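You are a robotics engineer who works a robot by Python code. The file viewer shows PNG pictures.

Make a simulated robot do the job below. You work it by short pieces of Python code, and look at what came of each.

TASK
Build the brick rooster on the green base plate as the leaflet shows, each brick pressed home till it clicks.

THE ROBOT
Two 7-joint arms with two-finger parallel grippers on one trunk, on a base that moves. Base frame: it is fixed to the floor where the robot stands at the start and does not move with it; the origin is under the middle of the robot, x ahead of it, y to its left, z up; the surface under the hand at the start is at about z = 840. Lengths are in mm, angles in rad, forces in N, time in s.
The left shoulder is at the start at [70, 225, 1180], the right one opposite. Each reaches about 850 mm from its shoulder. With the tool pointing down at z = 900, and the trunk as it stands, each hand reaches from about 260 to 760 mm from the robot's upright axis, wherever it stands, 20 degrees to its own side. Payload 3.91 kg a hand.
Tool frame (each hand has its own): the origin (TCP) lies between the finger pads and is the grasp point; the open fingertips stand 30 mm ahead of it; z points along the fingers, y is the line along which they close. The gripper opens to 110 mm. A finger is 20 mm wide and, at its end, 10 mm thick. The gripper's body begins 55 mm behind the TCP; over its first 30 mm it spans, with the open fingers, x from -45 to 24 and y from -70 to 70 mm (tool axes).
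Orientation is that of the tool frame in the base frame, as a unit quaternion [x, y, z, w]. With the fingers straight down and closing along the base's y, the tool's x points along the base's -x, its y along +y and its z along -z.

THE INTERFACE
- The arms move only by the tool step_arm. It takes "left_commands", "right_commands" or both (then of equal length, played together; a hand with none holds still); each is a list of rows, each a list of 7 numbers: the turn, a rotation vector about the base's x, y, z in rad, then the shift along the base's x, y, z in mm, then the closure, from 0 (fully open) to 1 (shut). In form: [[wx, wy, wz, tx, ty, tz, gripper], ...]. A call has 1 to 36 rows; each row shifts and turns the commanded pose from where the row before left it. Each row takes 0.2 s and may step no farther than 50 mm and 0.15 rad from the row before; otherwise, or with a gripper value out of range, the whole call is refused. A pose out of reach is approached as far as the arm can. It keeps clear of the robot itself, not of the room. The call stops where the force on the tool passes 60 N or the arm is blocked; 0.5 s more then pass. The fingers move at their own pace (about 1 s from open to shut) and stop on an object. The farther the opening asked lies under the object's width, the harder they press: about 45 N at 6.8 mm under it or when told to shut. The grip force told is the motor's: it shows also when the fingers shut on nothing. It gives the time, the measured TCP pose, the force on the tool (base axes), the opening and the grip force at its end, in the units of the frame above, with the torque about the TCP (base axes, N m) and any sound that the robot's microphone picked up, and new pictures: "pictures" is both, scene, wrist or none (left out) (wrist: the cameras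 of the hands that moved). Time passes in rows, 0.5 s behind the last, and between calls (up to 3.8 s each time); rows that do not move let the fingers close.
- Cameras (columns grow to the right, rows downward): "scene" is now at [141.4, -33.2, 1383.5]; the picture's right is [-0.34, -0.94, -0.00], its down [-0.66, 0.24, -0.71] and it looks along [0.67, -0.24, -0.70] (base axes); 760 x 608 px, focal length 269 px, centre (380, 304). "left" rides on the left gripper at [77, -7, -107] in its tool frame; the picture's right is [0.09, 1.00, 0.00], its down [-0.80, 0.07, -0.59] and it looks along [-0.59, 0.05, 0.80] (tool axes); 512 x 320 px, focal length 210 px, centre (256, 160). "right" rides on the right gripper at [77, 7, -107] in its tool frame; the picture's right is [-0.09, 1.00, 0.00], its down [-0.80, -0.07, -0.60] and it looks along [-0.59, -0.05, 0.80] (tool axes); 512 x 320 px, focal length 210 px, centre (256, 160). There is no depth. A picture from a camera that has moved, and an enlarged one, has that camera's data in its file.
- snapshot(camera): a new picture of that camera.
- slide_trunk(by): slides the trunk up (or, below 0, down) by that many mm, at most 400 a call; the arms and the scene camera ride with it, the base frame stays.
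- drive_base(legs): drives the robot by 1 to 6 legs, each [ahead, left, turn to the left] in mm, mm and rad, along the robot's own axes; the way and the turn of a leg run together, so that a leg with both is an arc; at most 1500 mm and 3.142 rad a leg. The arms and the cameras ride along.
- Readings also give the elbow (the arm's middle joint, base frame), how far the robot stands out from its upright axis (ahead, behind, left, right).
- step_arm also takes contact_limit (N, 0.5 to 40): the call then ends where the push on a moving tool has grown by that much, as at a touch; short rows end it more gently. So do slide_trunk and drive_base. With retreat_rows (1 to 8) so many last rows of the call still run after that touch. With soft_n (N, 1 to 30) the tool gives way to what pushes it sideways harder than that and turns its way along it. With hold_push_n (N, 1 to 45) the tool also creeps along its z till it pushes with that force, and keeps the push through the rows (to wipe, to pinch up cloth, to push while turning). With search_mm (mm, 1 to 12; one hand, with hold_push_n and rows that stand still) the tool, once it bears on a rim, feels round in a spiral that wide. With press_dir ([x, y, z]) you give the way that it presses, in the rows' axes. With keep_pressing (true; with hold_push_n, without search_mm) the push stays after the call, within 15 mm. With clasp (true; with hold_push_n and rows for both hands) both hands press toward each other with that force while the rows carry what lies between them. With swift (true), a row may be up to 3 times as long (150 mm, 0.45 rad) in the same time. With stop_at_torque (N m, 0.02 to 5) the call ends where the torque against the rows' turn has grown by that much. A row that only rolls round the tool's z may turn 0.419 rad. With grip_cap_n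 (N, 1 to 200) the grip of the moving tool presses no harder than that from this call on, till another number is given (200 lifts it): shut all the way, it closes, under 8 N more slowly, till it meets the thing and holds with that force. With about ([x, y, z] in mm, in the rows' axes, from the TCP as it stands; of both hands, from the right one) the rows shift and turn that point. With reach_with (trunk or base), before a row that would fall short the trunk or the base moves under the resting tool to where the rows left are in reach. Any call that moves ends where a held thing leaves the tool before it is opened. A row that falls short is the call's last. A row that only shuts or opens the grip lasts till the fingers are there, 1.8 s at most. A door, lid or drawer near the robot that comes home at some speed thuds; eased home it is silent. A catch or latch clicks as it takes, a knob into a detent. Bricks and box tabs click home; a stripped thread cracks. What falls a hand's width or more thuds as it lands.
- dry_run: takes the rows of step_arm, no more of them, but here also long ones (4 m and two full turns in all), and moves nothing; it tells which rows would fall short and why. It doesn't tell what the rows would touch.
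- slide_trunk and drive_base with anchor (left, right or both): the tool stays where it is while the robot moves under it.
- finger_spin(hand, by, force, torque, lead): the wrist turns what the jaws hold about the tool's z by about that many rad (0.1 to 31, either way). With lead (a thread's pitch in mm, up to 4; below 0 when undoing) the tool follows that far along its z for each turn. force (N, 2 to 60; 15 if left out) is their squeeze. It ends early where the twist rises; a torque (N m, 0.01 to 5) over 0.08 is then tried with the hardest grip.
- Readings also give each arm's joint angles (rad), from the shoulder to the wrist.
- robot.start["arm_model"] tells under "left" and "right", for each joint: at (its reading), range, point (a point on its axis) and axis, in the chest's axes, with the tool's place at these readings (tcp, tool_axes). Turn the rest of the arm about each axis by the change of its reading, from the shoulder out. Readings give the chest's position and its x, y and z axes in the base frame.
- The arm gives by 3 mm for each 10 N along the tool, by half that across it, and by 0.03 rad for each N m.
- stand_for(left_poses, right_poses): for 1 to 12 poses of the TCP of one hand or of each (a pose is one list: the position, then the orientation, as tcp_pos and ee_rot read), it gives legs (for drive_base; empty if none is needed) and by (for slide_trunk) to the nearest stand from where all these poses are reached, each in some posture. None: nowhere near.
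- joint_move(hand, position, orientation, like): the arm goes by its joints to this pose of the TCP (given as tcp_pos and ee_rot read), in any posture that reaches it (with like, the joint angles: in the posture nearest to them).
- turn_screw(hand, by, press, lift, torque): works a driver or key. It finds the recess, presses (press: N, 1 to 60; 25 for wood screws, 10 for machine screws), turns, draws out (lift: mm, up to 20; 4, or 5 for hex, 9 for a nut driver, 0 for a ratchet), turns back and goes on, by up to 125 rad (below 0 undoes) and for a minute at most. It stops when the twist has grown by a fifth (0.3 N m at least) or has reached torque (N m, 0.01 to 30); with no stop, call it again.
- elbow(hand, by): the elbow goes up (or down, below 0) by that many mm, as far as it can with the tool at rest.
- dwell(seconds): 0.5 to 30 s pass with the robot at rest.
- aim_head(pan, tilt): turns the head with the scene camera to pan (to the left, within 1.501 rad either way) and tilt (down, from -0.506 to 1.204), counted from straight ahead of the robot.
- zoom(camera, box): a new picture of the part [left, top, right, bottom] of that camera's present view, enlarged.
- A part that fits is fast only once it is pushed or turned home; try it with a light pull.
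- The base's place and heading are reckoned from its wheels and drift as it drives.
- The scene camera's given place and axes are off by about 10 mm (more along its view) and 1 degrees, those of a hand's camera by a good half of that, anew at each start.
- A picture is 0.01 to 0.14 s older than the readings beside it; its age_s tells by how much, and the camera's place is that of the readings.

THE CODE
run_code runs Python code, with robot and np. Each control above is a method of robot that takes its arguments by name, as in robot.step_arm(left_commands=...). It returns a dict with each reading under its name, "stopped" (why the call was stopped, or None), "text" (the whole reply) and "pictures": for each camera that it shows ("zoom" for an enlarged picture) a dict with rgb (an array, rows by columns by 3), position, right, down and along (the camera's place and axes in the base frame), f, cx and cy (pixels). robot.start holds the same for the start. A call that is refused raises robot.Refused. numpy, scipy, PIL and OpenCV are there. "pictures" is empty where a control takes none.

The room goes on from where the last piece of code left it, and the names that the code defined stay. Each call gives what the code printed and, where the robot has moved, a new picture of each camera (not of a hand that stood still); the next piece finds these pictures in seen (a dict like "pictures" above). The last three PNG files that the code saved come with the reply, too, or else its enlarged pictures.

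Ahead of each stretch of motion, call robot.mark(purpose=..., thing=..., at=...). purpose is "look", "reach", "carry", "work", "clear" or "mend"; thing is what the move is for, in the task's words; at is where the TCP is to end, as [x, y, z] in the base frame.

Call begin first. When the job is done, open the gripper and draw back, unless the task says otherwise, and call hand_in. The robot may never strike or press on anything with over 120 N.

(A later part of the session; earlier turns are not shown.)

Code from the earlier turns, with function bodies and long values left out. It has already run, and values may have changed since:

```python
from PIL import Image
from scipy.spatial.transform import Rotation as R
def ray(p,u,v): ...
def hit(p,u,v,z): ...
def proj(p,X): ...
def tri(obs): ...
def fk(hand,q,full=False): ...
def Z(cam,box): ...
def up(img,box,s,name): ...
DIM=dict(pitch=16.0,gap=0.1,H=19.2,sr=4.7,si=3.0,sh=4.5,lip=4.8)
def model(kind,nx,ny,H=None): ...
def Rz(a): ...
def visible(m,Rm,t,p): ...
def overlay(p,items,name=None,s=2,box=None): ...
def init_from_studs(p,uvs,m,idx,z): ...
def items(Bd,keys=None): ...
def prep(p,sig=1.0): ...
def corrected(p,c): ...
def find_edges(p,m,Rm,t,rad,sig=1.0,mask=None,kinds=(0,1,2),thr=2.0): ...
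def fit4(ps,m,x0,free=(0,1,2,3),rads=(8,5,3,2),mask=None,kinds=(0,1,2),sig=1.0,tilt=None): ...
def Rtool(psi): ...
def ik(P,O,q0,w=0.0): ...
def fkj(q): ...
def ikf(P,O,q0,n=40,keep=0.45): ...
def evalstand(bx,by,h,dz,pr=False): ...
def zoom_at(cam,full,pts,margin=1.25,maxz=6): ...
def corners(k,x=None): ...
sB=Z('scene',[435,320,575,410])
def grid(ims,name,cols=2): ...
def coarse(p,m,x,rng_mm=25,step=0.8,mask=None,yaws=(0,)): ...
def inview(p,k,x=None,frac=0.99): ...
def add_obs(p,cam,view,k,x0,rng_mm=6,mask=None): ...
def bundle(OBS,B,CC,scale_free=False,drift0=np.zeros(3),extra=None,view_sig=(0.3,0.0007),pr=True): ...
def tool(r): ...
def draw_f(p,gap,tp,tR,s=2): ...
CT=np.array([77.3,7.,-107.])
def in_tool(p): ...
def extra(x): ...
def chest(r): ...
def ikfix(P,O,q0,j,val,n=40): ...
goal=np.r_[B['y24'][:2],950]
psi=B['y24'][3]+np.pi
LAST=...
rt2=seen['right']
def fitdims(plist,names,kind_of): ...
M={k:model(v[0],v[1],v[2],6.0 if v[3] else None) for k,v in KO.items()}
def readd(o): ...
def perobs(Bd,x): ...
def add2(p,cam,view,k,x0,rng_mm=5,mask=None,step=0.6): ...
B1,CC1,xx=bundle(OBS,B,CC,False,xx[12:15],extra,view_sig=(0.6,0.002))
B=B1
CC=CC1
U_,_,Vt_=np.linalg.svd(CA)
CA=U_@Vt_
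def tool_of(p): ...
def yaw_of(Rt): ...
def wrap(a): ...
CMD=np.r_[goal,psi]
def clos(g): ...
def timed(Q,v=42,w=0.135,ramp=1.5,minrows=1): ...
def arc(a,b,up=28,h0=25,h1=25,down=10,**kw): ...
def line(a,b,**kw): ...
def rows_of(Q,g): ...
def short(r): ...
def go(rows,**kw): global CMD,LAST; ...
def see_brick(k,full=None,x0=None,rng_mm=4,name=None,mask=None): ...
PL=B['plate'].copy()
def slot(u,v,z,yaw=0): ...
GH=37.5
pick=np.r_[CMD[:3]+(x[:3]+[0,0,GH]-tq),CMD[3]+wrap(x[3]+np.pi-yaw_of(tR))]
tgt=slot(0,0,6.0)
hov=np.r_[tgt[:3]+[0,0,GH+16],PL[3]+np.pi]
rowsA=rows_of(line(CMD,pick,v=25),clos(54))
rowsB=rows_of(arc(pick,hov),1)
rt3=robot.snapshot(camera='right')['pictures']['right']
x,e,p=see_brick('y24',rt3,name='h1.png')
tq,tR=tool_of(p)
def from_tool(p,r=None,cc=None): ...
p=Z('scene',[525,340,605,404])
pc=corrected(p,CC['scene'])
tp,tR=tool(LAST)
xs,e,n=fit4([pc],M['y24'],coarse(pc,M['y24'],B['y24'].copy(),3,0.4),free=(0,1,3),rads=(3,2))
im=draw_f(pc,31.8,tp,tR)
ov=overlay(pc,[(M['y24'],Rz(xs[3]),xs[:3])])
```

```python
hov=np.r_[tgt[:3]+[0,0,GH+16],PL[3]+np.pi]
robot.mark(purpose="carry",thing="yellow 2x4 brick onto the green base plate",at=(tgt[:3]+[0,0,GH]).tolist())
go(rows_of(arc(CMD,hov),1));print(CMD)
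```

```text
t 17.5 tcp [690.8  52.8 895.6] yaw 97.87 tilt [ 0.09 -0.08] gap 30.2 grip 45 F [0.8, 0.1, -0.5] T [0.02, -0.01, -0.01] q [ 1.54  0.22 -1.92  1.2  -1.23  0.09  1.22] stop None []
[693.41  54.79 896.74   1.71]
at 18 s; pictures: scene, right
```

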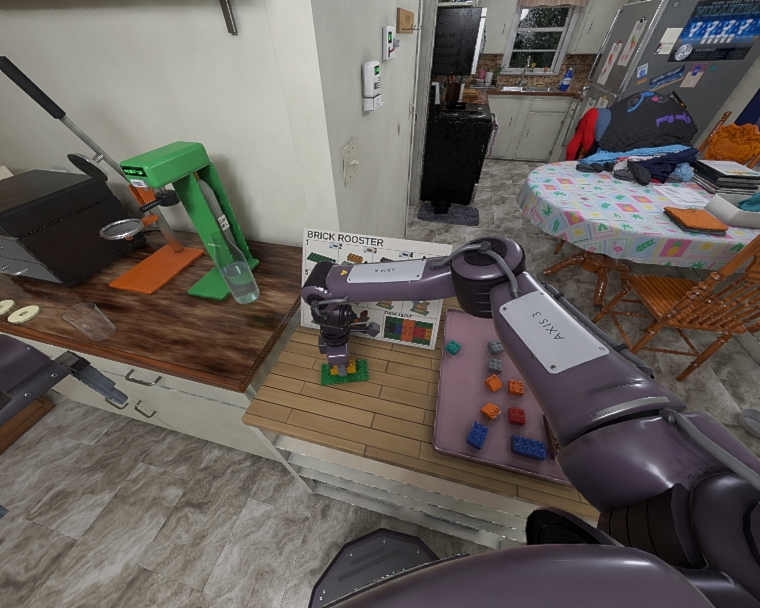

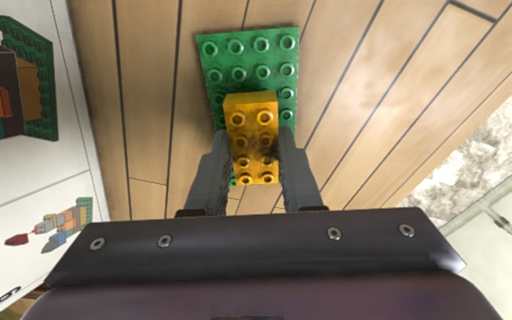

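```python
def solid_box(lo,hi,Rm,t):
    N=np.vstack([np.eye(3),-np.eye(3)]);d=np.r_[hi,-np.array(lo)];N=N@Rm.T;return N,d+N@t
def solids_of(m,Rm,t,grow):
    pr=m['prof'];N=[];d=[]
    for i in range(len(pr)):
        e=np.subtract(pr[(i+1)%len(pr)],pr[i]);e=e/np.linalg.norm(e);n=np.array([e[1],0,-e[0]]);N.append(n);d.append(n@[pr[i][0],0,pr[i][1]])
    N+=[[0,1,0],[0,-1,0]];d+=[m['b'],m['b']];N=np.array(N,float)@Rm.T;out=[(N,np.array(d)+grow+N@t)]
    th=np.arange(10)*np.pi/5;Ns=np.vstack([np.c_[np.cos(th),np.sin(th),0*th],[[0,0,1],[0,0,-1]]])
    for s in m['studs']:
        ds=np.r_[Ns[:10]@s+DIM['sr']*0.96+grow,s[2]+grow,-m['H']+0.3];N2=Ns@Rm.T;out.append((N2,ds+N2@t))
    return out
def hand_solids(r=None):
    r=r or LAST;tp,tR=tool(r);g=r['right_finger_gap']/2;out=[solid_box([-46,-74,-90],[27,74,-52],tR,tp)]
    for s in(-1,1):
        for y1,z0,z1 in((g+13,0,31.5),(g+20,-55,9)):
            ys=sorted([s*(g+1.2),s*y1]);out.append(solid_box([-12,ys[0],z0],[12,ys[1],z1],tR,tp))
    return out
def occluded(W,cam,solids):
    D=cam-W;occ=np.zeros(len(W),bool)
    for N,d in solids:
        a=D@N.T;b=d-W@N.T
        with np.errstate(divide='ignore',invalid='ignore'): t=b/a
        lo=np.where(a<0,t,-np.inf).max(1).clip(0);hi=np.where(a>0,t,np.inf).min(1).clip(None,1)
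        occ|=hi>lo
    return occ
BUILT=[('plate',np.zeros(4))]
def assembly(parts):
    P=[];T_=[];N1=[];N2=[];K=[];sol=[]
    for k,l in parts:
        m=M[k];Rm=Rz(l[3]);P.append(m['P']@Rm.T+l[:3]);T_.append(m['T']@Rm.T);N1.append(m['N1']@Rm.T);N2.append(m['N2']@Rm.T);K.append(m['K']);sol+=solids_of(m,Rm,l[:3],-0.12)
    m=dict(P=np.vstack(P),T=np.vstack(T_),N1=np.vstack(N1),N2=np.vstack(N2),K=np.concatenate(K),studs=np.zeros((0,3)),H=0,sol=sol,owner=np.concatenate([[j]*len(p) for j,p in enumerate(P)]))
    return m
def sub(m,keep): 
    q=dict(m)
    for k in('P','T','N1','N2','K'): q[k]=m[k][keep]
    q['studs']=np.zeros((0,3));return q
def vis_model(m,x,p,others):
    Rm=Rz(x[3]);cam=np.array(p['position']);keep=visible(m,Rm,x[:3],p)
    if 'sol' in m: keep&=~occluded(m['P'],Rm.T@(cam-x[:3]),m['sol'])
    keep&=~occluded(m['P']@Rm.T+x[:3],cam,others);return sub(m,keep)
def RM6(x): return (R.from_rotvec([x[4],x[5],0]).as_matrix() if len(x)>4 else np.eye(3))@Rz(x[3])
def fresh(cam='right'): return robot.snapshot(camera=cam)['pictures'][cam]
def fit_held(k,x0,full,rng_mm=3):
    p=zoom_at('right',from_tool(full),corners(k,x0),1.3);pc=from_tool(p)
    m=vis_model(M[k],x0,pc,hand_solids());x=coarse(pc,m,x0.copy(),rng_mm,0.3);x,e,n=fit4([pc],m,x,rads=(6,4))
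    m=vis_model(M[k],x,pc,hand_solids());x,e,n=fit4([pc],m,x,rads=(3,2));x6,e6,n=fit4([pc],m,np.r_[x,0,0],free=range(6),rads=(3,2))
    return x,x6,e,e6,pc,m
def fit_build(x0,full,others,rng_mm=5,maxz=4):
    A=assembly(BUILT);cf=from_tool(full);m=vis_model(A,x0,cf,others)
    W=m['P']@Rz(x0[3]).T+x0[:3];uv=proj(cf,W);ok=(uv[:,0]>3)&(uv[:,0]<509)&(uv[:,1]>3)&(uv[:,1]<215)
    pcs=[from_tool(zoom_at('right',cf,W[ok],1.15,maxz))]
    x=coarse(pcs[0],m,x0.copy(),rng_mm,0.4) if rng_mm else x0.copy()
    m=vis_model(A,x,cf,others);x,e,n=fit4(pcs,m,x,rads=(4,3))
    # sharper tiles
    uv=proj(cf,m['P']@Rz(x[3]).T+x[:3]);uv=uv[(uv[:,0]>3)&(uv[:,0]<509)&(uv[:,1]>3)&(uv[:,1]<215)]
    tiles=[]
    for t_ in np.arange(max(0,int(uv[:,1].min())-4),uv[:,1].max()-10,74):
        for l_ in np.arange(max(0,int(uv[:,0].min())-4),uv[:,0].max()-10,122):
            l_=min(l_,384)
            if ((uv[:,0]>l_)&(uv[:,0]<l_+128)&(uv[:,1]>t_)&(uv[:,1]<t_+80)).sum()>25: tiles.append(from_tool(Z('right',[int(l_),int(t_),int(l_)+128,int(t_)+80])))
    m=vis_model(A,x,cf,others);x,e,n=fit4(tiles,m,x,rads=(4,3,2));x6,e6,_=fit4(tiles,m,np.r_[x,0,0],free=range(6),rads=(3,2))
    return x,x6,e,e6,pcs[0],m,n
def fmt(x): return np.r_[x[:3],np.degrees(x[3:])]
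full=fresh();print(tool_of(full)[0],tool_of(seen['right'])[0])
tp,tR=tool(LAST);xh0=np.r_[tp+tR@[1.1,0.1,35.8],yaw_of(tR)-np.pi]
xh,xh6,e,e6,pch,mh=fit_held('y24',xh0,full);print('held',fmt(xh),e,fmt(xh6),e6,tR.T@(xh[:3]-tp))
oth=hand_solids()+solids_of(M['y24'],Rz(xh[3]),xh[:3],0.7)
xb,xb6,e,e6,pcb,mb,n=fit_build(PL,full,oth);print('build',fmt(xb),e,fmt(xb6),e6,n)
_=overlay(pcb,[(mb,Rz(xb[3]),xb[:3]),(mh,Rz(xh[3]),xh[:3])],'h1.png',s=3)
```

```text
[691.58  53.12 894.27] [691.58  53.12 894.27]
held [690.69  51.53 859.88 -82.53] 0.313497580328263 [690.7   51.44 859.93 -82.53  -0.15  -0.03] 0.29904663976948376 [ 1.19  0.33 35.72]
build [690.11  50.09 840.77 -82.2 ] 0.44599454432024244 [690.15  50.14 840.98 -82.21   0.38  -0.38] 0.3626769346818811 568
at 18 s; pictures: h1.png
```

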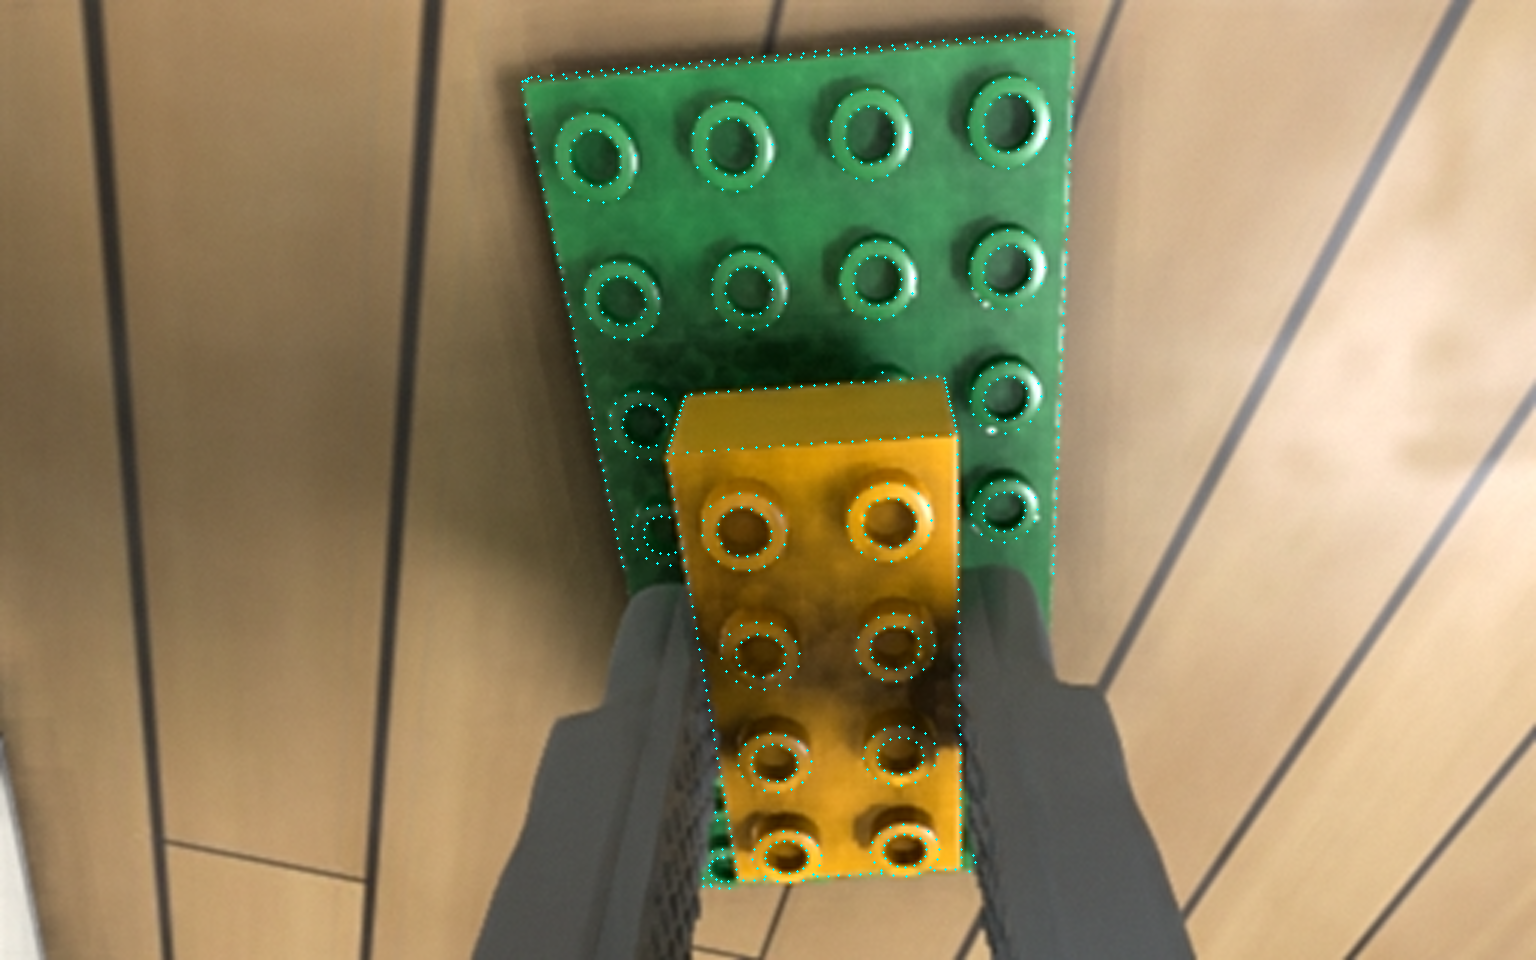

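```python
PL=xb.copy()
def offset(xh,xb,loc):
    t=np.r_[xb[:3]+Rz(xb[3])@loc[:3],xb[3]+loc[3]];dyaw=wrap(t[3]-xh[3]);tp=tool(LAST)[0]
    newh=tp+Rz(dyaw)@(xh[:3]-tp);return np.r_[t[:3]-newh,dyaw]
LOC=dict(y24=[0,0,6,0],brown=[0,0,25.2,0],os1=[0,16,44.4,np.pi/2],os2=[0,-16,44.4,-np.pi/2],teal=[-32,0,44.4,0],o22=[32,0,44.4,0],b23=[-40,0,63.6,0],g1=[32,0,63.6,0],
         black=[-48,0,82.8,0],yp=[40,0,82.8,0],g2=[32,0,88.8,0],rs=[32,0,108,np.pi]);LOC={k:np.array(v,float) for k,v in LOC.items()}
d=offset(xh,xb,LOC['y24']);print(fmt(d))
go([[0,0,d[3],d[0],d[1],(d[2]+5.5)*0.6,1],[0,0,0,0,0,(d[2]+5.5)*0.4,1]],contact_limit=6)
def measure(k,xh_tool,name='h1.png',rng_mm=2):
    full=fresh();tp,tR=tool(LAST);xh0=np.r_[tp+tR@xh_tool[:3],yaw_of(tR)+xh_tool[3]]
    xh,xh6,e,e6,pch,mh=fit_held(k,xh0,full);ht=np.r_[tR.T@(xh[:3]-tp),wrap(xh[3]-yaw_of(tR))];print('held',fmt(xh6),round(e6,2),'in tool',fmt(ht))
    oth=hand_solids()+solids_of(M[k],Rz(xh[3]),xh[:3],0.7)
    xb,xb6,e,e6,pcb,mb,n=fit_build(PL,full,oth,rng_mm);print('build',fmt(xb),fmt(xb6)[4:],round(e,2),round(e6,2),n)
    if name: overlay(pcb,[(mb,Rz(xb[3]),xb[:3]),(mh,Rz(xh[3]),xh[:3])],name,s=2)
    d=offset(xh,xb,LOC[k]);print('offset',fmt(d));return d,ht,xb
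d,HT,xb=measure('y24',np.array([1.2,0.3,35.7,np.pi]))
```

```text
[ -0.59  -1.43 -13.11   0.33]
t 18.3 tcp [689.8  53.1 886.5] yaw 98.44 tilt [ 0.01 -0.16] gap 30.2 grip 45 F [0.6, 0.1, -0.6] T [-0.03, 0.0, -0.02] q [ 1.53  0.21 -1.92  1.19 -1.22  0.09  1.21] stop None []
held [689.65  51.77 850.85 278.07  -0.03   0.09] 0.31 in tool [  1.19   0.3   35.65 179.61]
build [689.73  51.09 838.54 -82.03] [-0.13 -0.34] 0.51 0.45 656
offset [ 0.05 -0.69 -6.31 -0.08]
at 18 s; pictures: scene, right, h1.png
```

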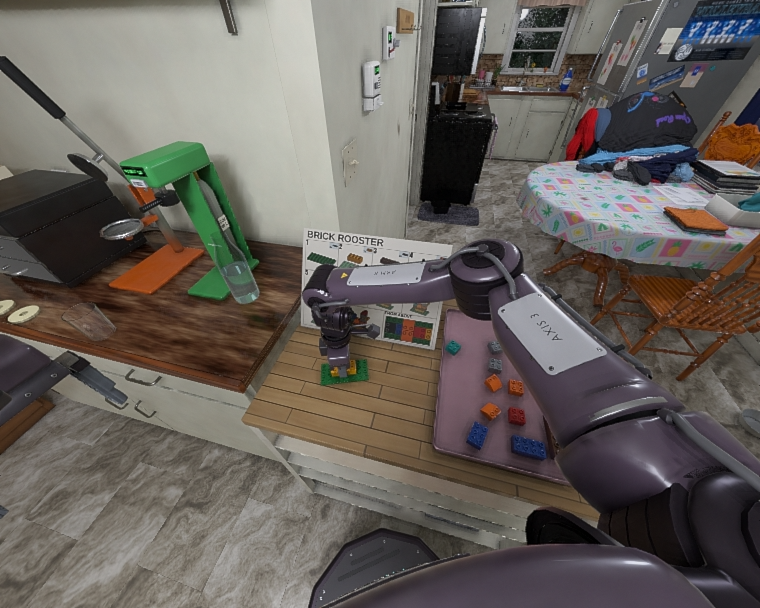

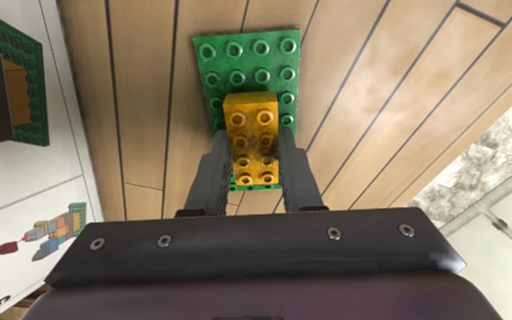

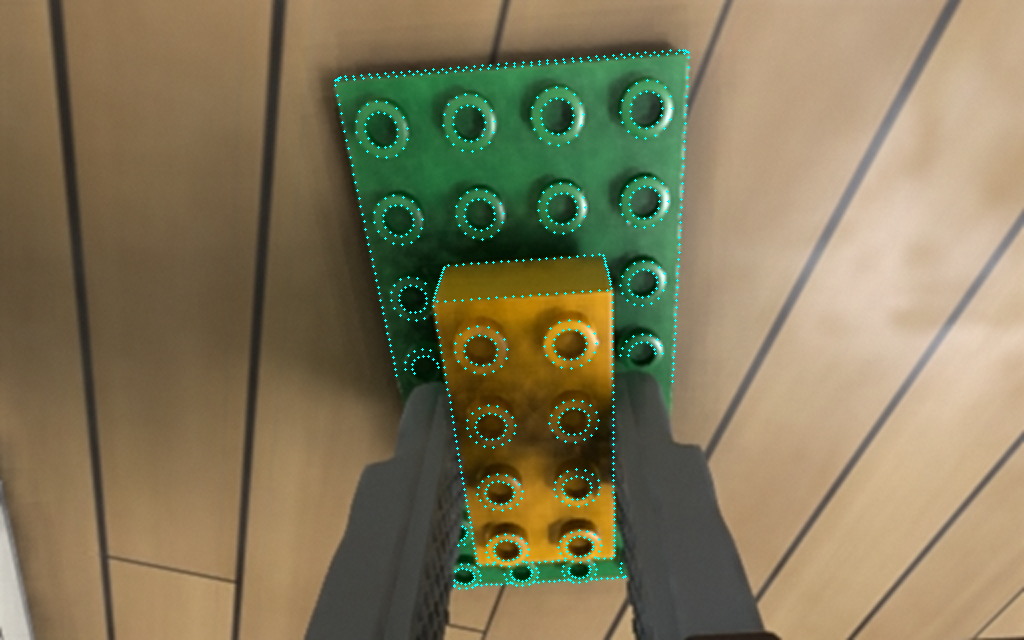

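```python
robot.mark(purpose="work",thing="press the yellow 2x4 brick home",at=[689.8,52.5,880.])
go([[0,0,0,0.05,-0.6,-1.0,1]]+[[0,0,0,0,0,-1.5,1]]*5,contact_limit=20)
d,HT,xb=measure('y24',HT)
```

```text
t 19.7 tcp [692.   51.6 884.3] yaw 98.44 tilt [ 0.09 -0.07] gap 30.2 grip 45 F [0.2, -1.4, 9.7] T [-0.06, 0.04, 0.03] q [ 1.54  0.2  -1.97  1.18 -1.18  0.12  1.22] stop None []
held [691.95  50.41 848.62 278.03   0.2   -0.1 ] 0.33 in tool [  1.2    0.33  35.65 179.61]
build [692.01  50.09 839.45 -81.99] [-0.01 -0.33] 0.45 0.4 668
offset [ 0.1  -0.23 -3.2  -0.03]
at 20 s; pictures: scene, h1.png
```

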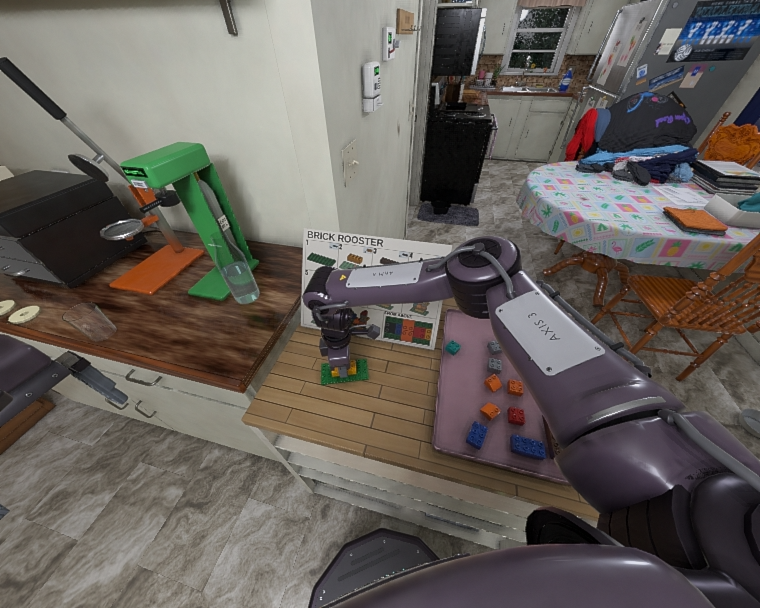

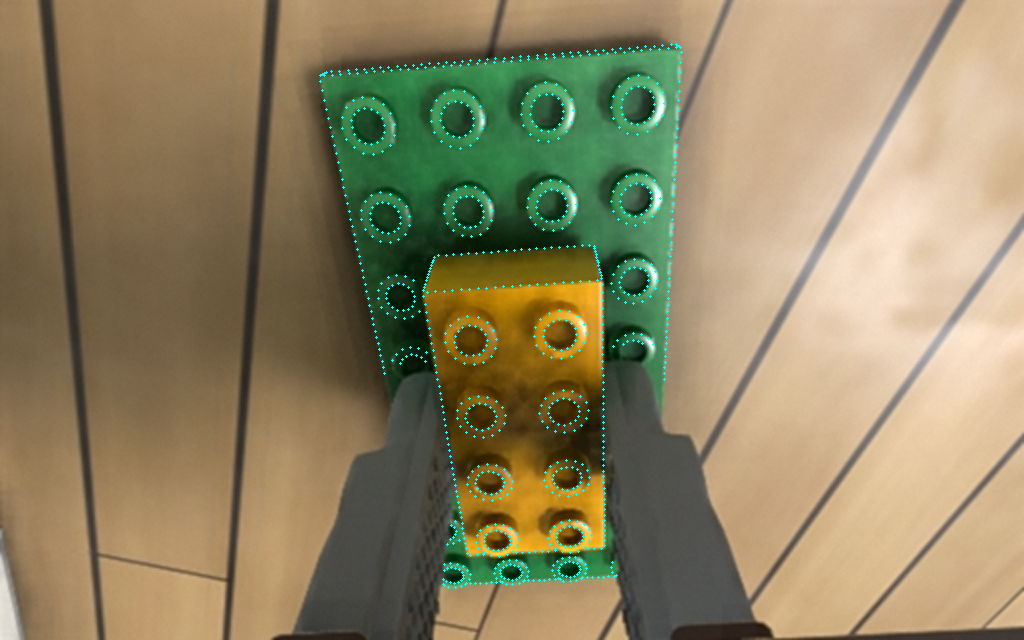

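```python
go([[0,0,0,0,0,0,1]]*5,hold_push_n=35)
d,HT,xb=measure('y24',HT)
```

```text
t 20.9 tcp [693.1  52.3 881.7] yaw 98.35 tilt [0.16 0.01] gap 30.2 grip 45 F [-4.2, -3.9, 33.3] T [-0.32, -0.11, 0.07] q [ 1.53  0.19 -1.98  1.15 -1.18  0.13  1.2 ] stop None ['heard: click']
held [693.09  51.28 845.97 277.94   0.44  -0.17] 0.34 in tool [  1.23   0.36  35.62 179.62]
build [693.1   50.87 840.18 -82.06] [-0.02 -0.33] 0.45 0.44 656
offset [ 0.08 -0.17  0.1  -0.03]
at 21 s; pictures: scene, right, h1.png
```

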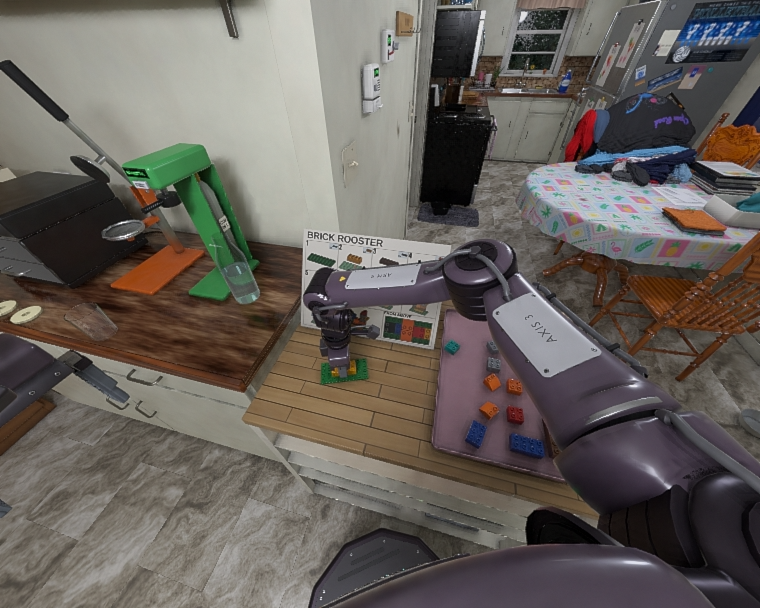

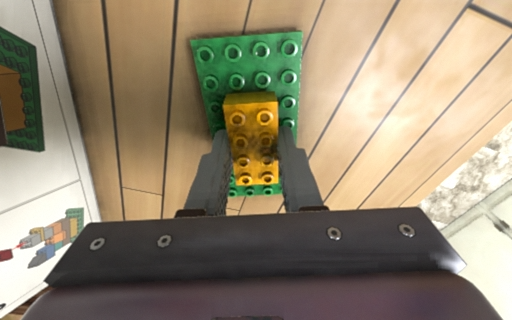

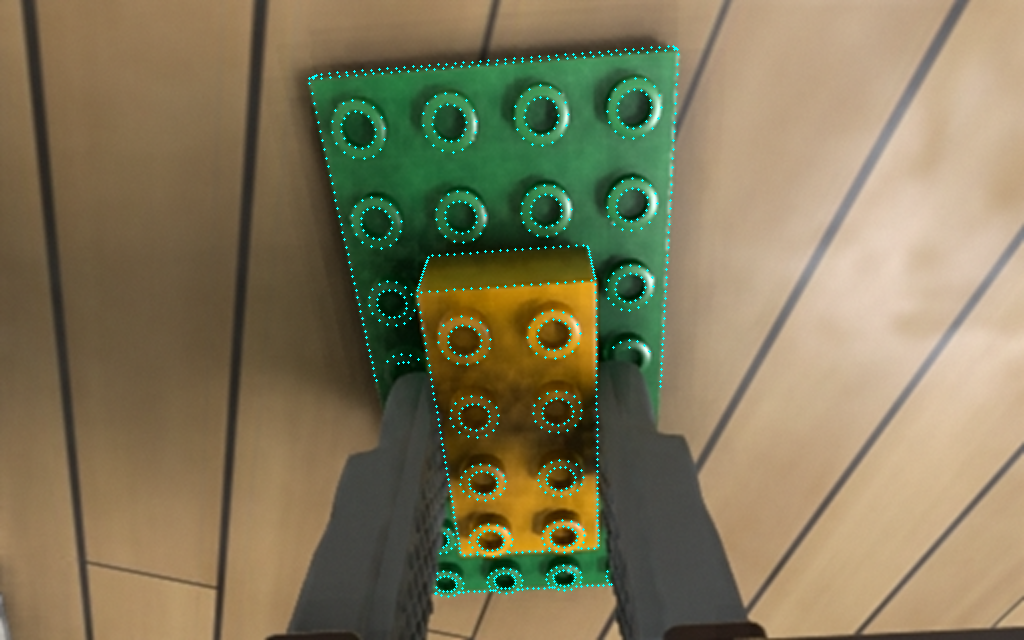

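```python
LAST=robot.dwell(seconds=0.5);short(LAST);print(LAST['chest position'])
BUILT.append(('y24',LOC['y24']));TRAY=[k for k in M if k not in('plate','y24')]
def rect(c,a,hx,hy,n=12):
    C=np.array([[-hx,-hy],[hx,-hy],[hx,hy],[-hx,hy]]);P=np.vstack([np.linspace(C[i],C[(i+1)%4],n,endpoint=False) for i in range(4)])
    return P@Rz(a)[:2,:2].T+c
def sdist(P,c,a,hx,hy):
    L=np.abs((P-c)@Rz(a)[:2,:2])-[hx,hy];return (np.linalg.norm(np.maximum(L,0),axis=1)+np.minimum(L.max(1),0)).min()
def clearance(k,psi,gap,shift=0,tray=None):
    c=B[k][:2]+shift*np.array([np.cos(B[k][3]),np.sin(B[k][3])]);out=[]
    for s in(-1,1):
        f=c+Rz(psi)[:2,:2]@[0,s*(gap/2+5.5)]
        for o in (tray or TRAY):
            if o!=k: out.append((round(min(sdist(rect(f,psi,10.5,5.5),B[o][:2],B[o][3],M[o]['a'],M[o]['b']),sdist(rect(B[o][:2],B[o][3],M[o]['a'],M[o]['b']),f,psi,10.5,5.5)),1),o))
    return min(out)
order='brown os1 os2 teal o22 b23 g1 black yp g2 rs'.split();left_=list(TRAY)
for k in order:
    print(k,round(np.degrees(B[k][3])),[clearance(k,B[k][3],46,sh,left_) for sh in(-4,0,4)],clearance(k,B[k][3]+np.pi/2,46,0,left_));left_.remove(k)
sB_=corrected(sB,CC['scene'])
for uv in [(58,20),(40,200),(18,400),(5,580)]: print('rim',hit(sB_,*uv,852))
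```

```text
t 21.4 tcp [693.1  52.3 881.6] yaw 98.35 tilt [0.07 0.09] gap 30.2 grip 45 F [-4.7, -5.2, 35.0] T [0.03, -0.03, 0.11] q [ 1.53  0.19 -1.98  1.15 -1.18  0.13  1.2 ] stop None []
[155.7, -74.2, 1270.1]
brown -12 [(np.float64(-0.1), 'rs'), (np.float64(1.8), 'rs'), (np.float64(3.7), 'rs')] (np.float64(20.6), 'rs')
os1 35 [(np.float64(10.1), 'r22'), (np.float64(12.9), 'b23'), (np.float64(14.4), 'b23')] (np.float64(11.4), 'r22')
os2 -148 [(np.float64(4.0), 'g1'), (np.float64(6.5), 'g1'), (np.float64(4.0), 'o22')] (np.float64(5.4), 'o22')
teal -44 [(np.float64(66.7), 'g1'), (np.float64(65.0), 'g1'), (np.float64(63.6), 'g1')] (np.float64(73.0), 'g2')
o22 -16 [(np.float64(30.2), 'g1'), (np.float64(26.2), 'g1'), (np.float64(22.2), 'g1')] (np.float64(22.9), 'black')
b23 -32 [(np.float64(41.0), 'b24'), (np.float64(39.8), 'b24'), (np.float64(38.6), 'b24')] (np.float64(56.0), 'b24')
g1 -17 [(np.float64(41.3), 'g2'), (np.float64(37.7), 'g2'), (np.float64(34.3), 'g2')] (np.float64(9.2), 'g2')
black 73 [(np.float64(73.0), 'g2'), (np.float64(69.2), 'g2'), (np.float64(65.4), 'g2')] (np.float64(61.7), 'g2')
yp -87 [(np.float64(34.2), 'g2'), (np.float64(38.1), 'g2'), (np.float64(42.1), 'g2')] (np.float64(23.8), 'g2')
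g2 13 [(np.float64(158.7), 'r22'), (np.float64(162.6), 'r22'), (np.float64(166.6), 'r22')] (np.float64(146.0), 'r22')
rs -130 [(np.float64(57.2), 'b24'), (np.float64(60.9), 'b24'), (np.float64(64.5), 'b24')] (np.float64(53.2), 'b24')
rim [ 911.08 -257.51  852.  ]
rim [ 777.27 -226.6   852.  ]
rim [ 658.47 -198.18  852.  ]
rim [ 571.19 -180.3   852.  ]
at 21 s; pictures: scene
```

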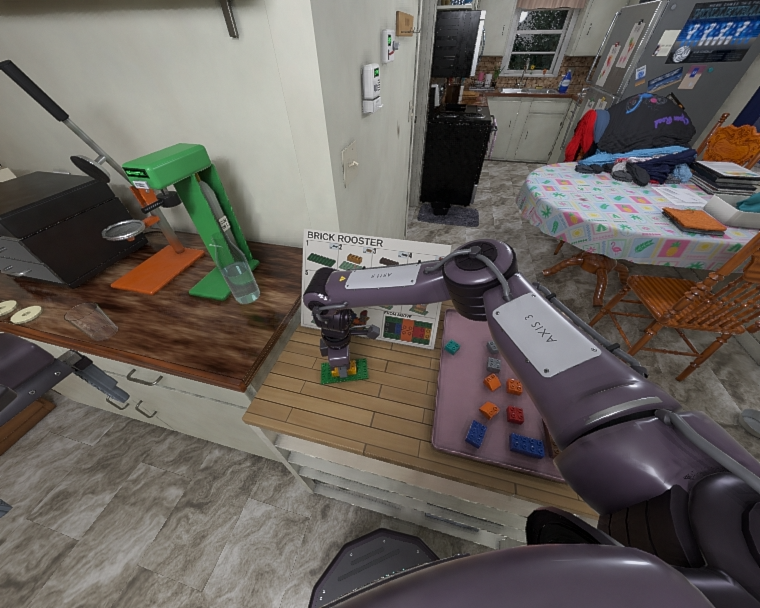

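```python
robot.mark(purpose="clear",thing="yellow 2x4 brick",at=[692,52,910.])
go([[0,0,0,0,0,6,1],[0,0,0,0,0,5,1]]);print(LAST['chest position'])
tp,tR=tool(LAST);CMD=np.r_[tp,yaw_of(tR)]
DZ=3.0  # hand camera reads heights this much above the joint fit
def pickpose(k,psi,gh,shift=0,x=None):
    x=B[k]+[0,0,DZ,0] if x is None else x
    return np.r_[x[:3]+Rz(x[3])@[shift,0,gh],x[3]+np.pi/2*round((psi-x[3])/(np.pi/2))]
for ps in (168,-12):
    pk=pickpose('brown',np.radians(ps),36,2.5);hv=pk+[0,0,32,0]
    rows=rows_of(arc(CMD,hv,up=25,down=3,h1=15),clos(42))+rows_of(line(hv,pk),0.6)+rows_of(arc(pk,CMD+[0,0,35,0]),1)
    print(len(rows),robot.dry_run(right_commands=rows[:36])['text'])
```

```text
t 22.0 tcp [692.3  53.  880.6] yaw 98.35 tilt [0.07 0.09] gap 30.2 grip 45 F [-0.1, -1.9, 10.1] T [0.23, -0.1, 0.09] q [ 1.54  0.2  -1.97  1.17 -1.18  0.12  1.21] stop None []
[160.7, -72.8, 1270.6]
33 every row is in reach
37 every row is in reach
at 22 s; pictures: scene
```

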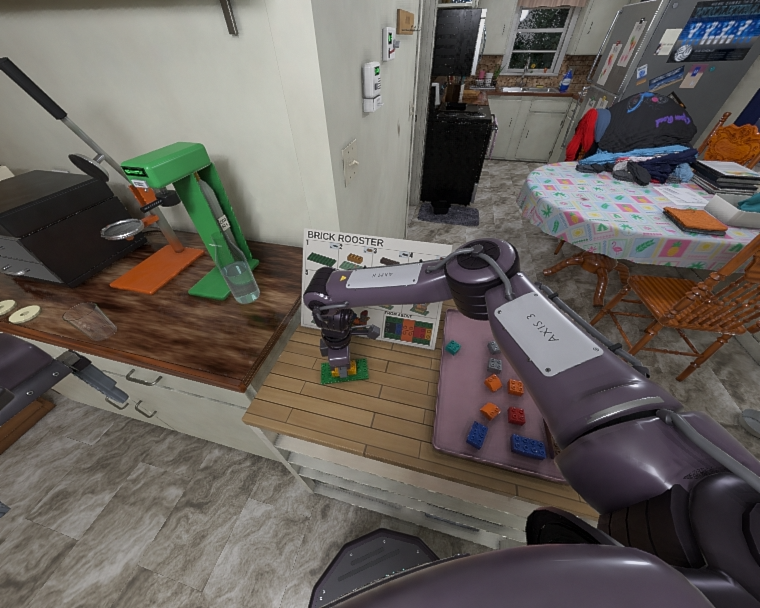

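```python
CMD[2]=881.3-4.4
pk=pickpose('brown',np.radians(168),36,2.5);hv=pk+[0,0,32,0]
st=CMD+[0,0,4,0]
rows=[[0,0,0,0,0,4,1],[0,0,0,0,0,0,clos(44)]]+rows_of(arc(st,hv,up=28,h0=35,down=3,h1=30),clos(44))
dr=robot.dry_run(right_commands=rows);print(dr['text'])
if 'every row' in dr['text']:
    go(rows[:2])
    robot.mark(purpose="reach",thing="brown 2x6 brick",at=pk[:3].tolist())
    go(rows[2:]);print(CMD)
    def look_brick(k,name='h1.png',rng_mm=5):
        full=fresh();x0=B[k]+[0,0,DZ,0];cf=from_tool(full)
        p=zoom_at('right',cf,corners(k,x0),1.5);pc=from_tool(p)
        m=vis_model(M[k],x0,pc,hand_solids());x=coarse(pc,m,x0.copy(),rng_mm,0.4);m=vis_model(M[k],x,pc,hand_solids())
        x,e,n=fit4([pc],m,x,rads=(6,4,2.5));overlay(pc,[(m,Rz(x[3]),x[:3])],name,s=1.5);print(k,fmt(x),'vs map',fmt(x-x0),round(e,2),n);return x
    xk=look_brick('brown')
```

```text
every row is in reach
t 22.9 tcp [693.1  51.6 881.6] yaw 98.35 tilt [ 0. -0.] gap 44.1 grip 0 F [0.2, 0.1, -0.6] T [0.0, 0.01, 0.01] q [ 1.54  0.2  -1.97  1.19 -1.18  0.11  1.22] stop None []
t 27.0 tcp [ 528.6 -443.   914.1] yaw 167.71 tilt [ 0. -0.] gap 44.1 grip 0 F [-0.2, 0.6, -0.8] T [-0.04, -0.01, -0.02] q [ 1.46  2.03 -1.86  2.15 -1.21 -0.17 -0.93] stop None []
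[ 529.36 -442.93  913.24    2.93]
brown [ 528.61 -442.92  845.11  -12.19] vs map [ 1.69 -0.52 -0.12 -0.14] 0.31 577
at 27 s; pictures: scene, right, h1.png
```

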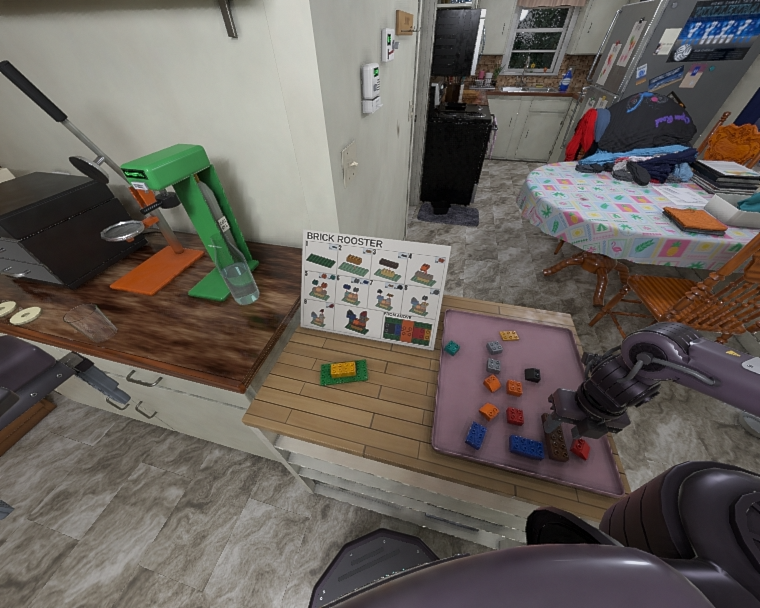

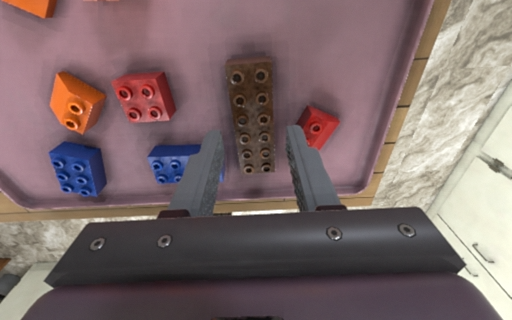

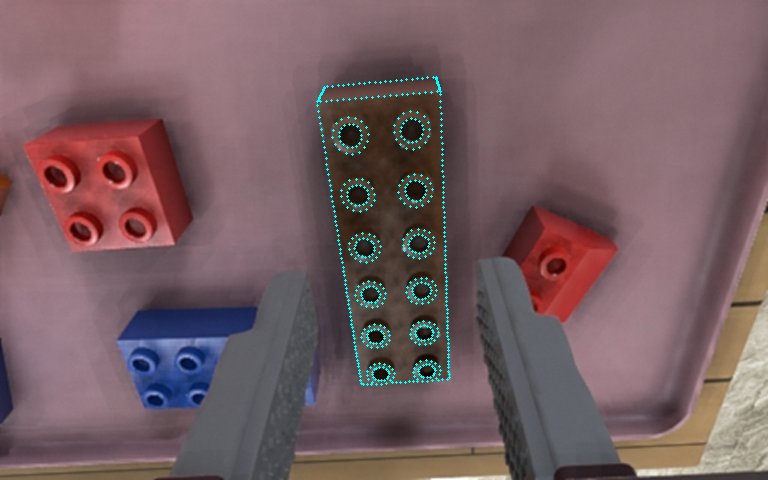

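```python
PL=np.array([692,50.6,839.8,np.radians(-82.05)])
NAME=dict(brown='brown 2x6 brick',os1='first orange slope',os2='second orange slope',teal='teal 2x2 brick',o22='orange 2x2 brick',b23='blue 2x3 brick',g1='first grey 2x2 brick',black='black slope',yp='yellow 2x3 plate',g2='second grey 2x2 brick',rs='red slope')
def grab(k,x,gh,shift,gap,**kw):
    global HT
    tp,tR=tool(LAST);y=yaw_of(tR);dy=(x[3]+np.radians(0.38)-y+np.pi/4)%(np.pi/2)-np.pi/4
    want=x[:3]+Rz(x[3])@[shift,0,gh]-Rz(y)@[0,0.3,0];d=np.r_[want-tp,dy]
    dz=d[2];rows=[[0,0,d[3],d[0],d[1],dz*0.2,clos(gap)]]+[[0,0,0,0,0,dz*f,clos(gap)] for f in(0.4,0.3,0.1)]+[[0,0,0,0,0,0,1]]
    print('move',fmt(d));go(rows,**kw)
    tp,tR=tool(LAST);xh,xh6,e,e6,pch,mh=fit_held(k,x,fresh());HT=np.r_[tR.T@(xh[:3]-tp),wrap(xh[3]-yaw_of(tR))]
    print('held',fmt(xh6),round(e6,2),'in tool',fmt(HT));overlay(pch,[(mh,Rz(xh[3]),xh[:3])],'h2.png',s=1.2)
    if k in TRAY: TRAY.remove(k)
def seat_pose(k,psi_near):
    t=np.r_[PL[:3]+Rz(PL[3])@LOC[k][:3],PL[3]+LOC[k][3]];psi=psi_near+wrap(t[3]-HT[3]-psi_near)
    return np.r_[t[:3]-Rtool(psi)@HT[:3],psi]
def carry(k,psi_near,clear=12,dry=False,**kw):
    global CMD
    sp=seat_pose(k,np.radians(psi_near));hv=sp+[0,0,clear,0];Q=arc(CMD,hv,**kw);rows=rows_of(Q,1)
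    dr=robot.dry_run(right_commands=rows)['text'];print(len(rows),fmt(CMD),'->',fmt(hv),dr)
    if dry or 'every row' not in dr: return Q
    robot.mark(purpose="carry",thing=NAME[k]+" to its place on the rooster",at=sp[:3].tolist());go(rows);return Q
grab('brown',xk,34.5,2.5,42)
if 28<LAST['right_finger_gap']<33:
    _=carry('brown',98,up=30,h0=30,h1=25,down=6)
    d,HT,xb=measure('brown',HT,rng_mm=5)
```

```text
move [  2.51  -0.15 -34.49   0.47]
t 29.2 tcp [ 531.9 -442.8  879.4] yaw 168.18 tilt [-0.23  0.02] gap 30.6 grip 45 F [-0.4, -0.1, -0.1] T [-0.03, -0.02, 0.01] q [ 1.42  1.96 -1.96  2.08 -1.08 -0.19 -0.95] stop None []
held [ 528.72 -442.35  845.5   -12.25    0.03    0.35] 0.35 in tool [ -2.86   0.19  33.83 179.55]
15 [ 531.87 -443.08  878.75  168.42] -> [692.6   47.8  910.83  98.4 ] every row is in reach
t 32.7 tcp [689.7  47.5 911.1] yaw 98.27 tilt [0.22 0.26] gap 30.6 grip 45 F [0.3, -0.6, 0.3] T [0.0, -0.01, -0.04] q [ 1.59  0.25 -1.94  1.28 -1.22  0.12  1.25] stop None []
held [689.09  50.26 877.48 278.03   0.05  -0.18] 0.34 in tool [ -2.66   0.43  33.6  179.75]
build [692.37  51.22 840.38 -82.  ] [ 0.77 -0.21] 0.45 0.37 449
offset [  3.35   0.99 -11.92  -0.03]
at 33 s; pictures: scene, right, h2.png, h1.png
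```

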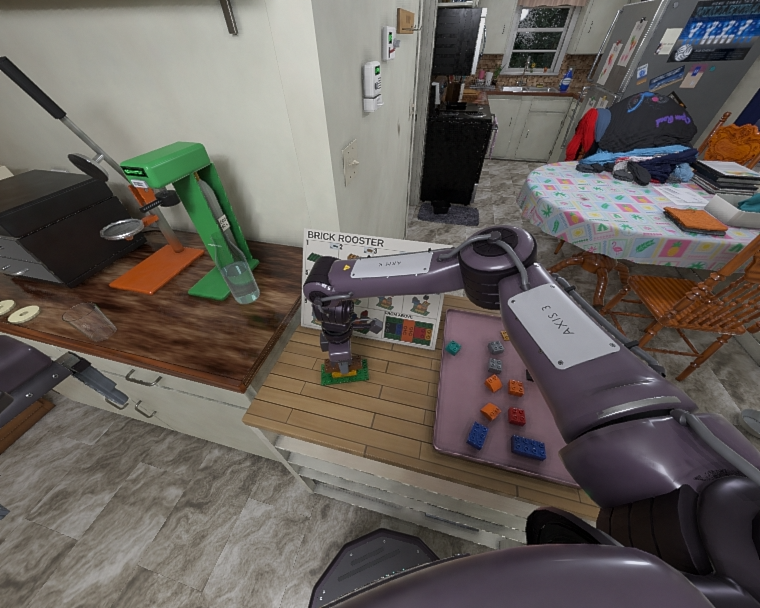

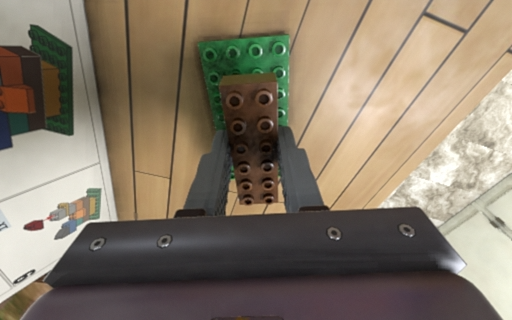

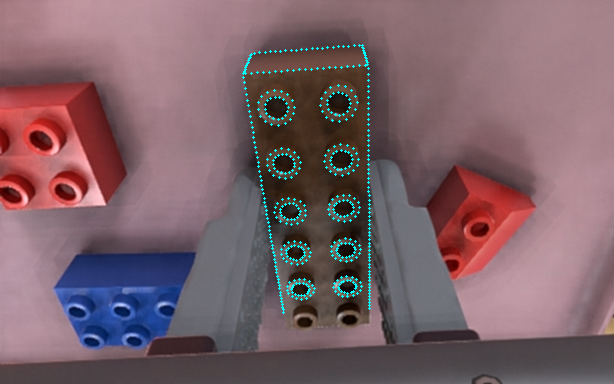

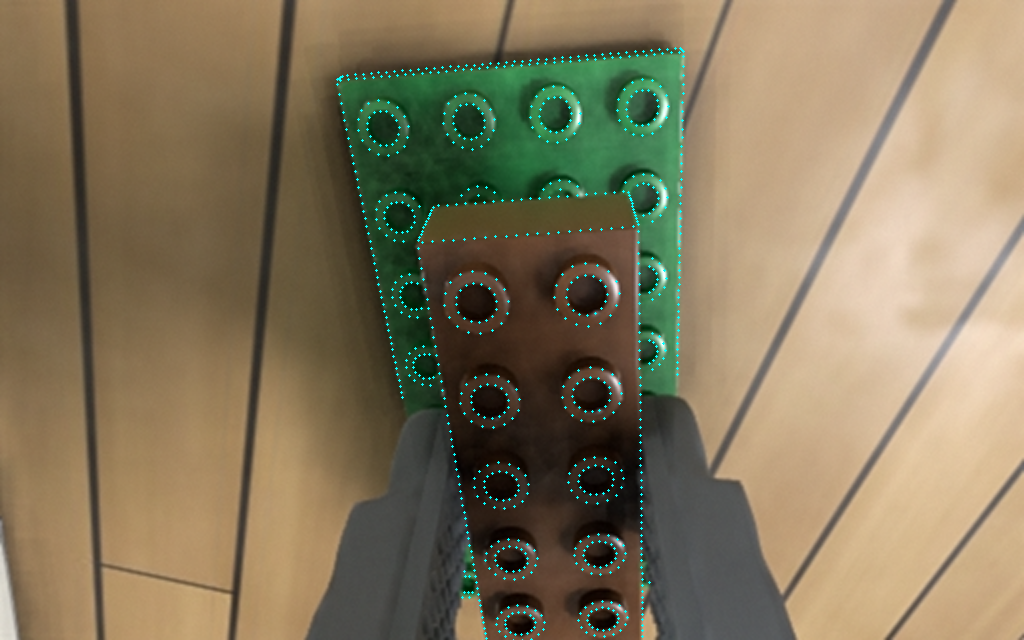

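```python
def lower(k,d,above=5.3):
    global HT,PL
    dz=min(0,d[2]+above)
    go([[0,0,d[3],d[0],d[1],dz*0.5,1],[0,0,0,0,0,dz*0.5,1]],contact_limit=6)
    d,HT,xb=measure(k,HT);return d,xb
PL=xb.copy()
d,xb=lower('brown',d)
```

```text
t 34.2 tcp [695.8  47.7 903.4] yaw 98.44 tilt [0.24 0.1 ] gap 30.6 grip 45 F [0.1, 0.4, 0.2] T [-0.02, 0.01, -0.03] q [ 1.58  0.24 -1.95  1.24 -1.21  0.12  1.23] stop None []
held [695.31  50.48 869.64 278.21  -0.    -0.45] 0.34 in tool [ -2.79   0.39  33.71 179.8 ]
build [692.73  50.91 840.1  -81.77] [ 0.51 -0.57] 0.47 0.37 439
offset [-2.42  0.45 -4.39 -0.01]
at 34 s; pictures: scene, right, h1.png
```

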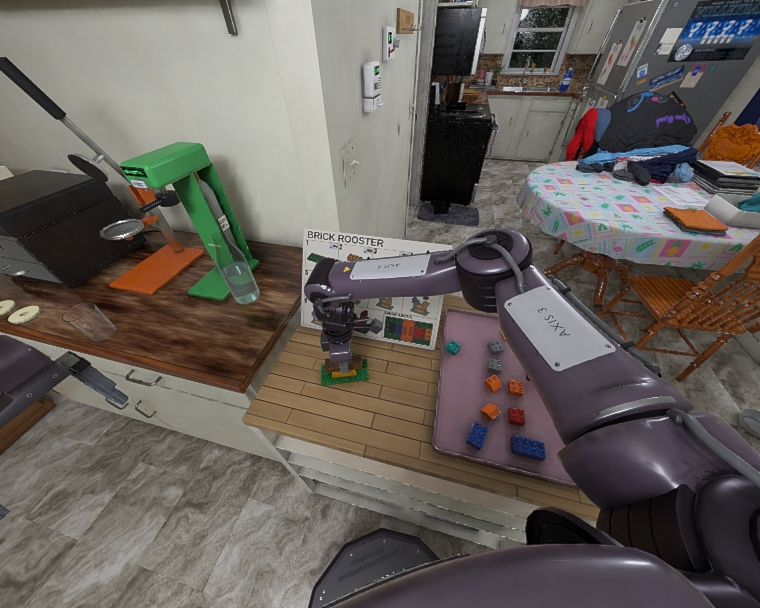

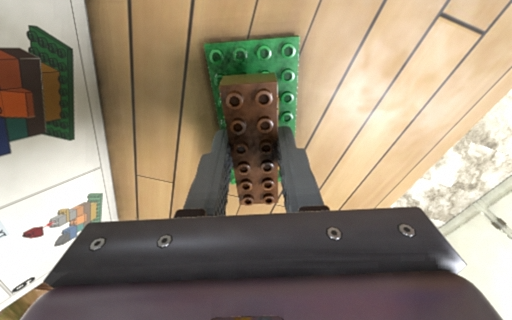

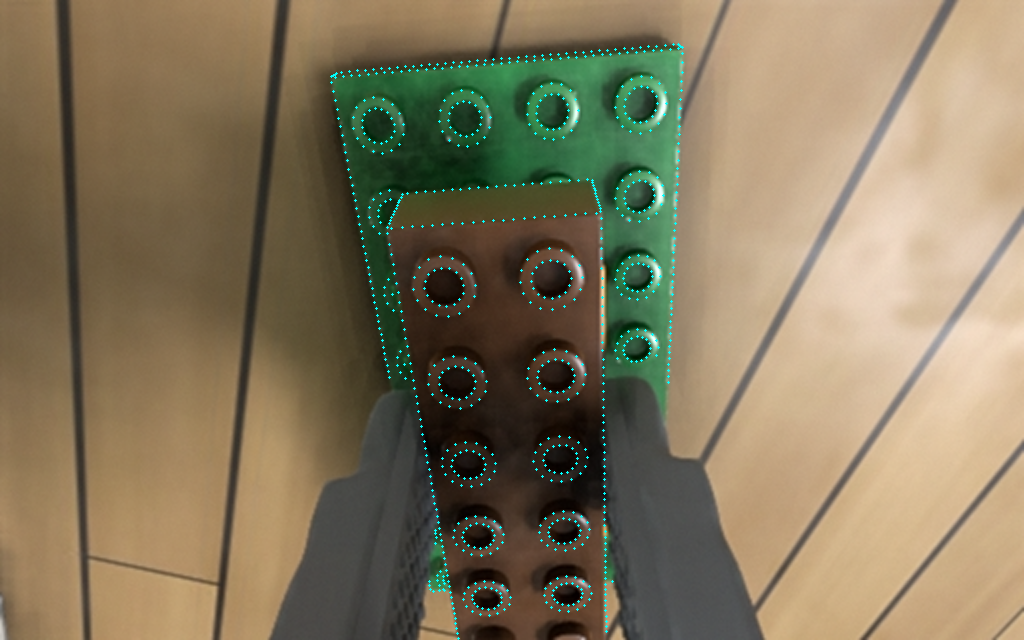

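```python
go([[0,0,0,d[0]-0.3,d[1],0.4,1],[0,0,0,0,0,0,1]],contact_limit=6);print(fmt(CMD))
d,HT,xb=measure('brown',HT,None)
```

```text
t 34.8 tcp [691.3  48.6 903.3] yaw 98.19 tilt [0.24 0.1 ] gap 30.6 grip 45 F [0.7, -0.1, 0.8] T [0.01, 0.0, -0.02] q [ 1.58  0.24 -1.94  1.25 -1.21  0.12  1.23] stop None []
[693.23  49.24 904.61  98.36]
held [690.74  51.22 869.72 277.96  -0.15  -0.24] 0.33 in tool [ -2.74   0.41  33.6  179.79]
build [690.94  52.18 839.63 -82.08] [ 0.46 -0.48] 0.47 0.37 456
offset [ 0.29  0.86 -4.87 -0.06]
at 35 s; pictures: scene, 125_zoom.png, 126_zoom.png, 127_zoom.png
```

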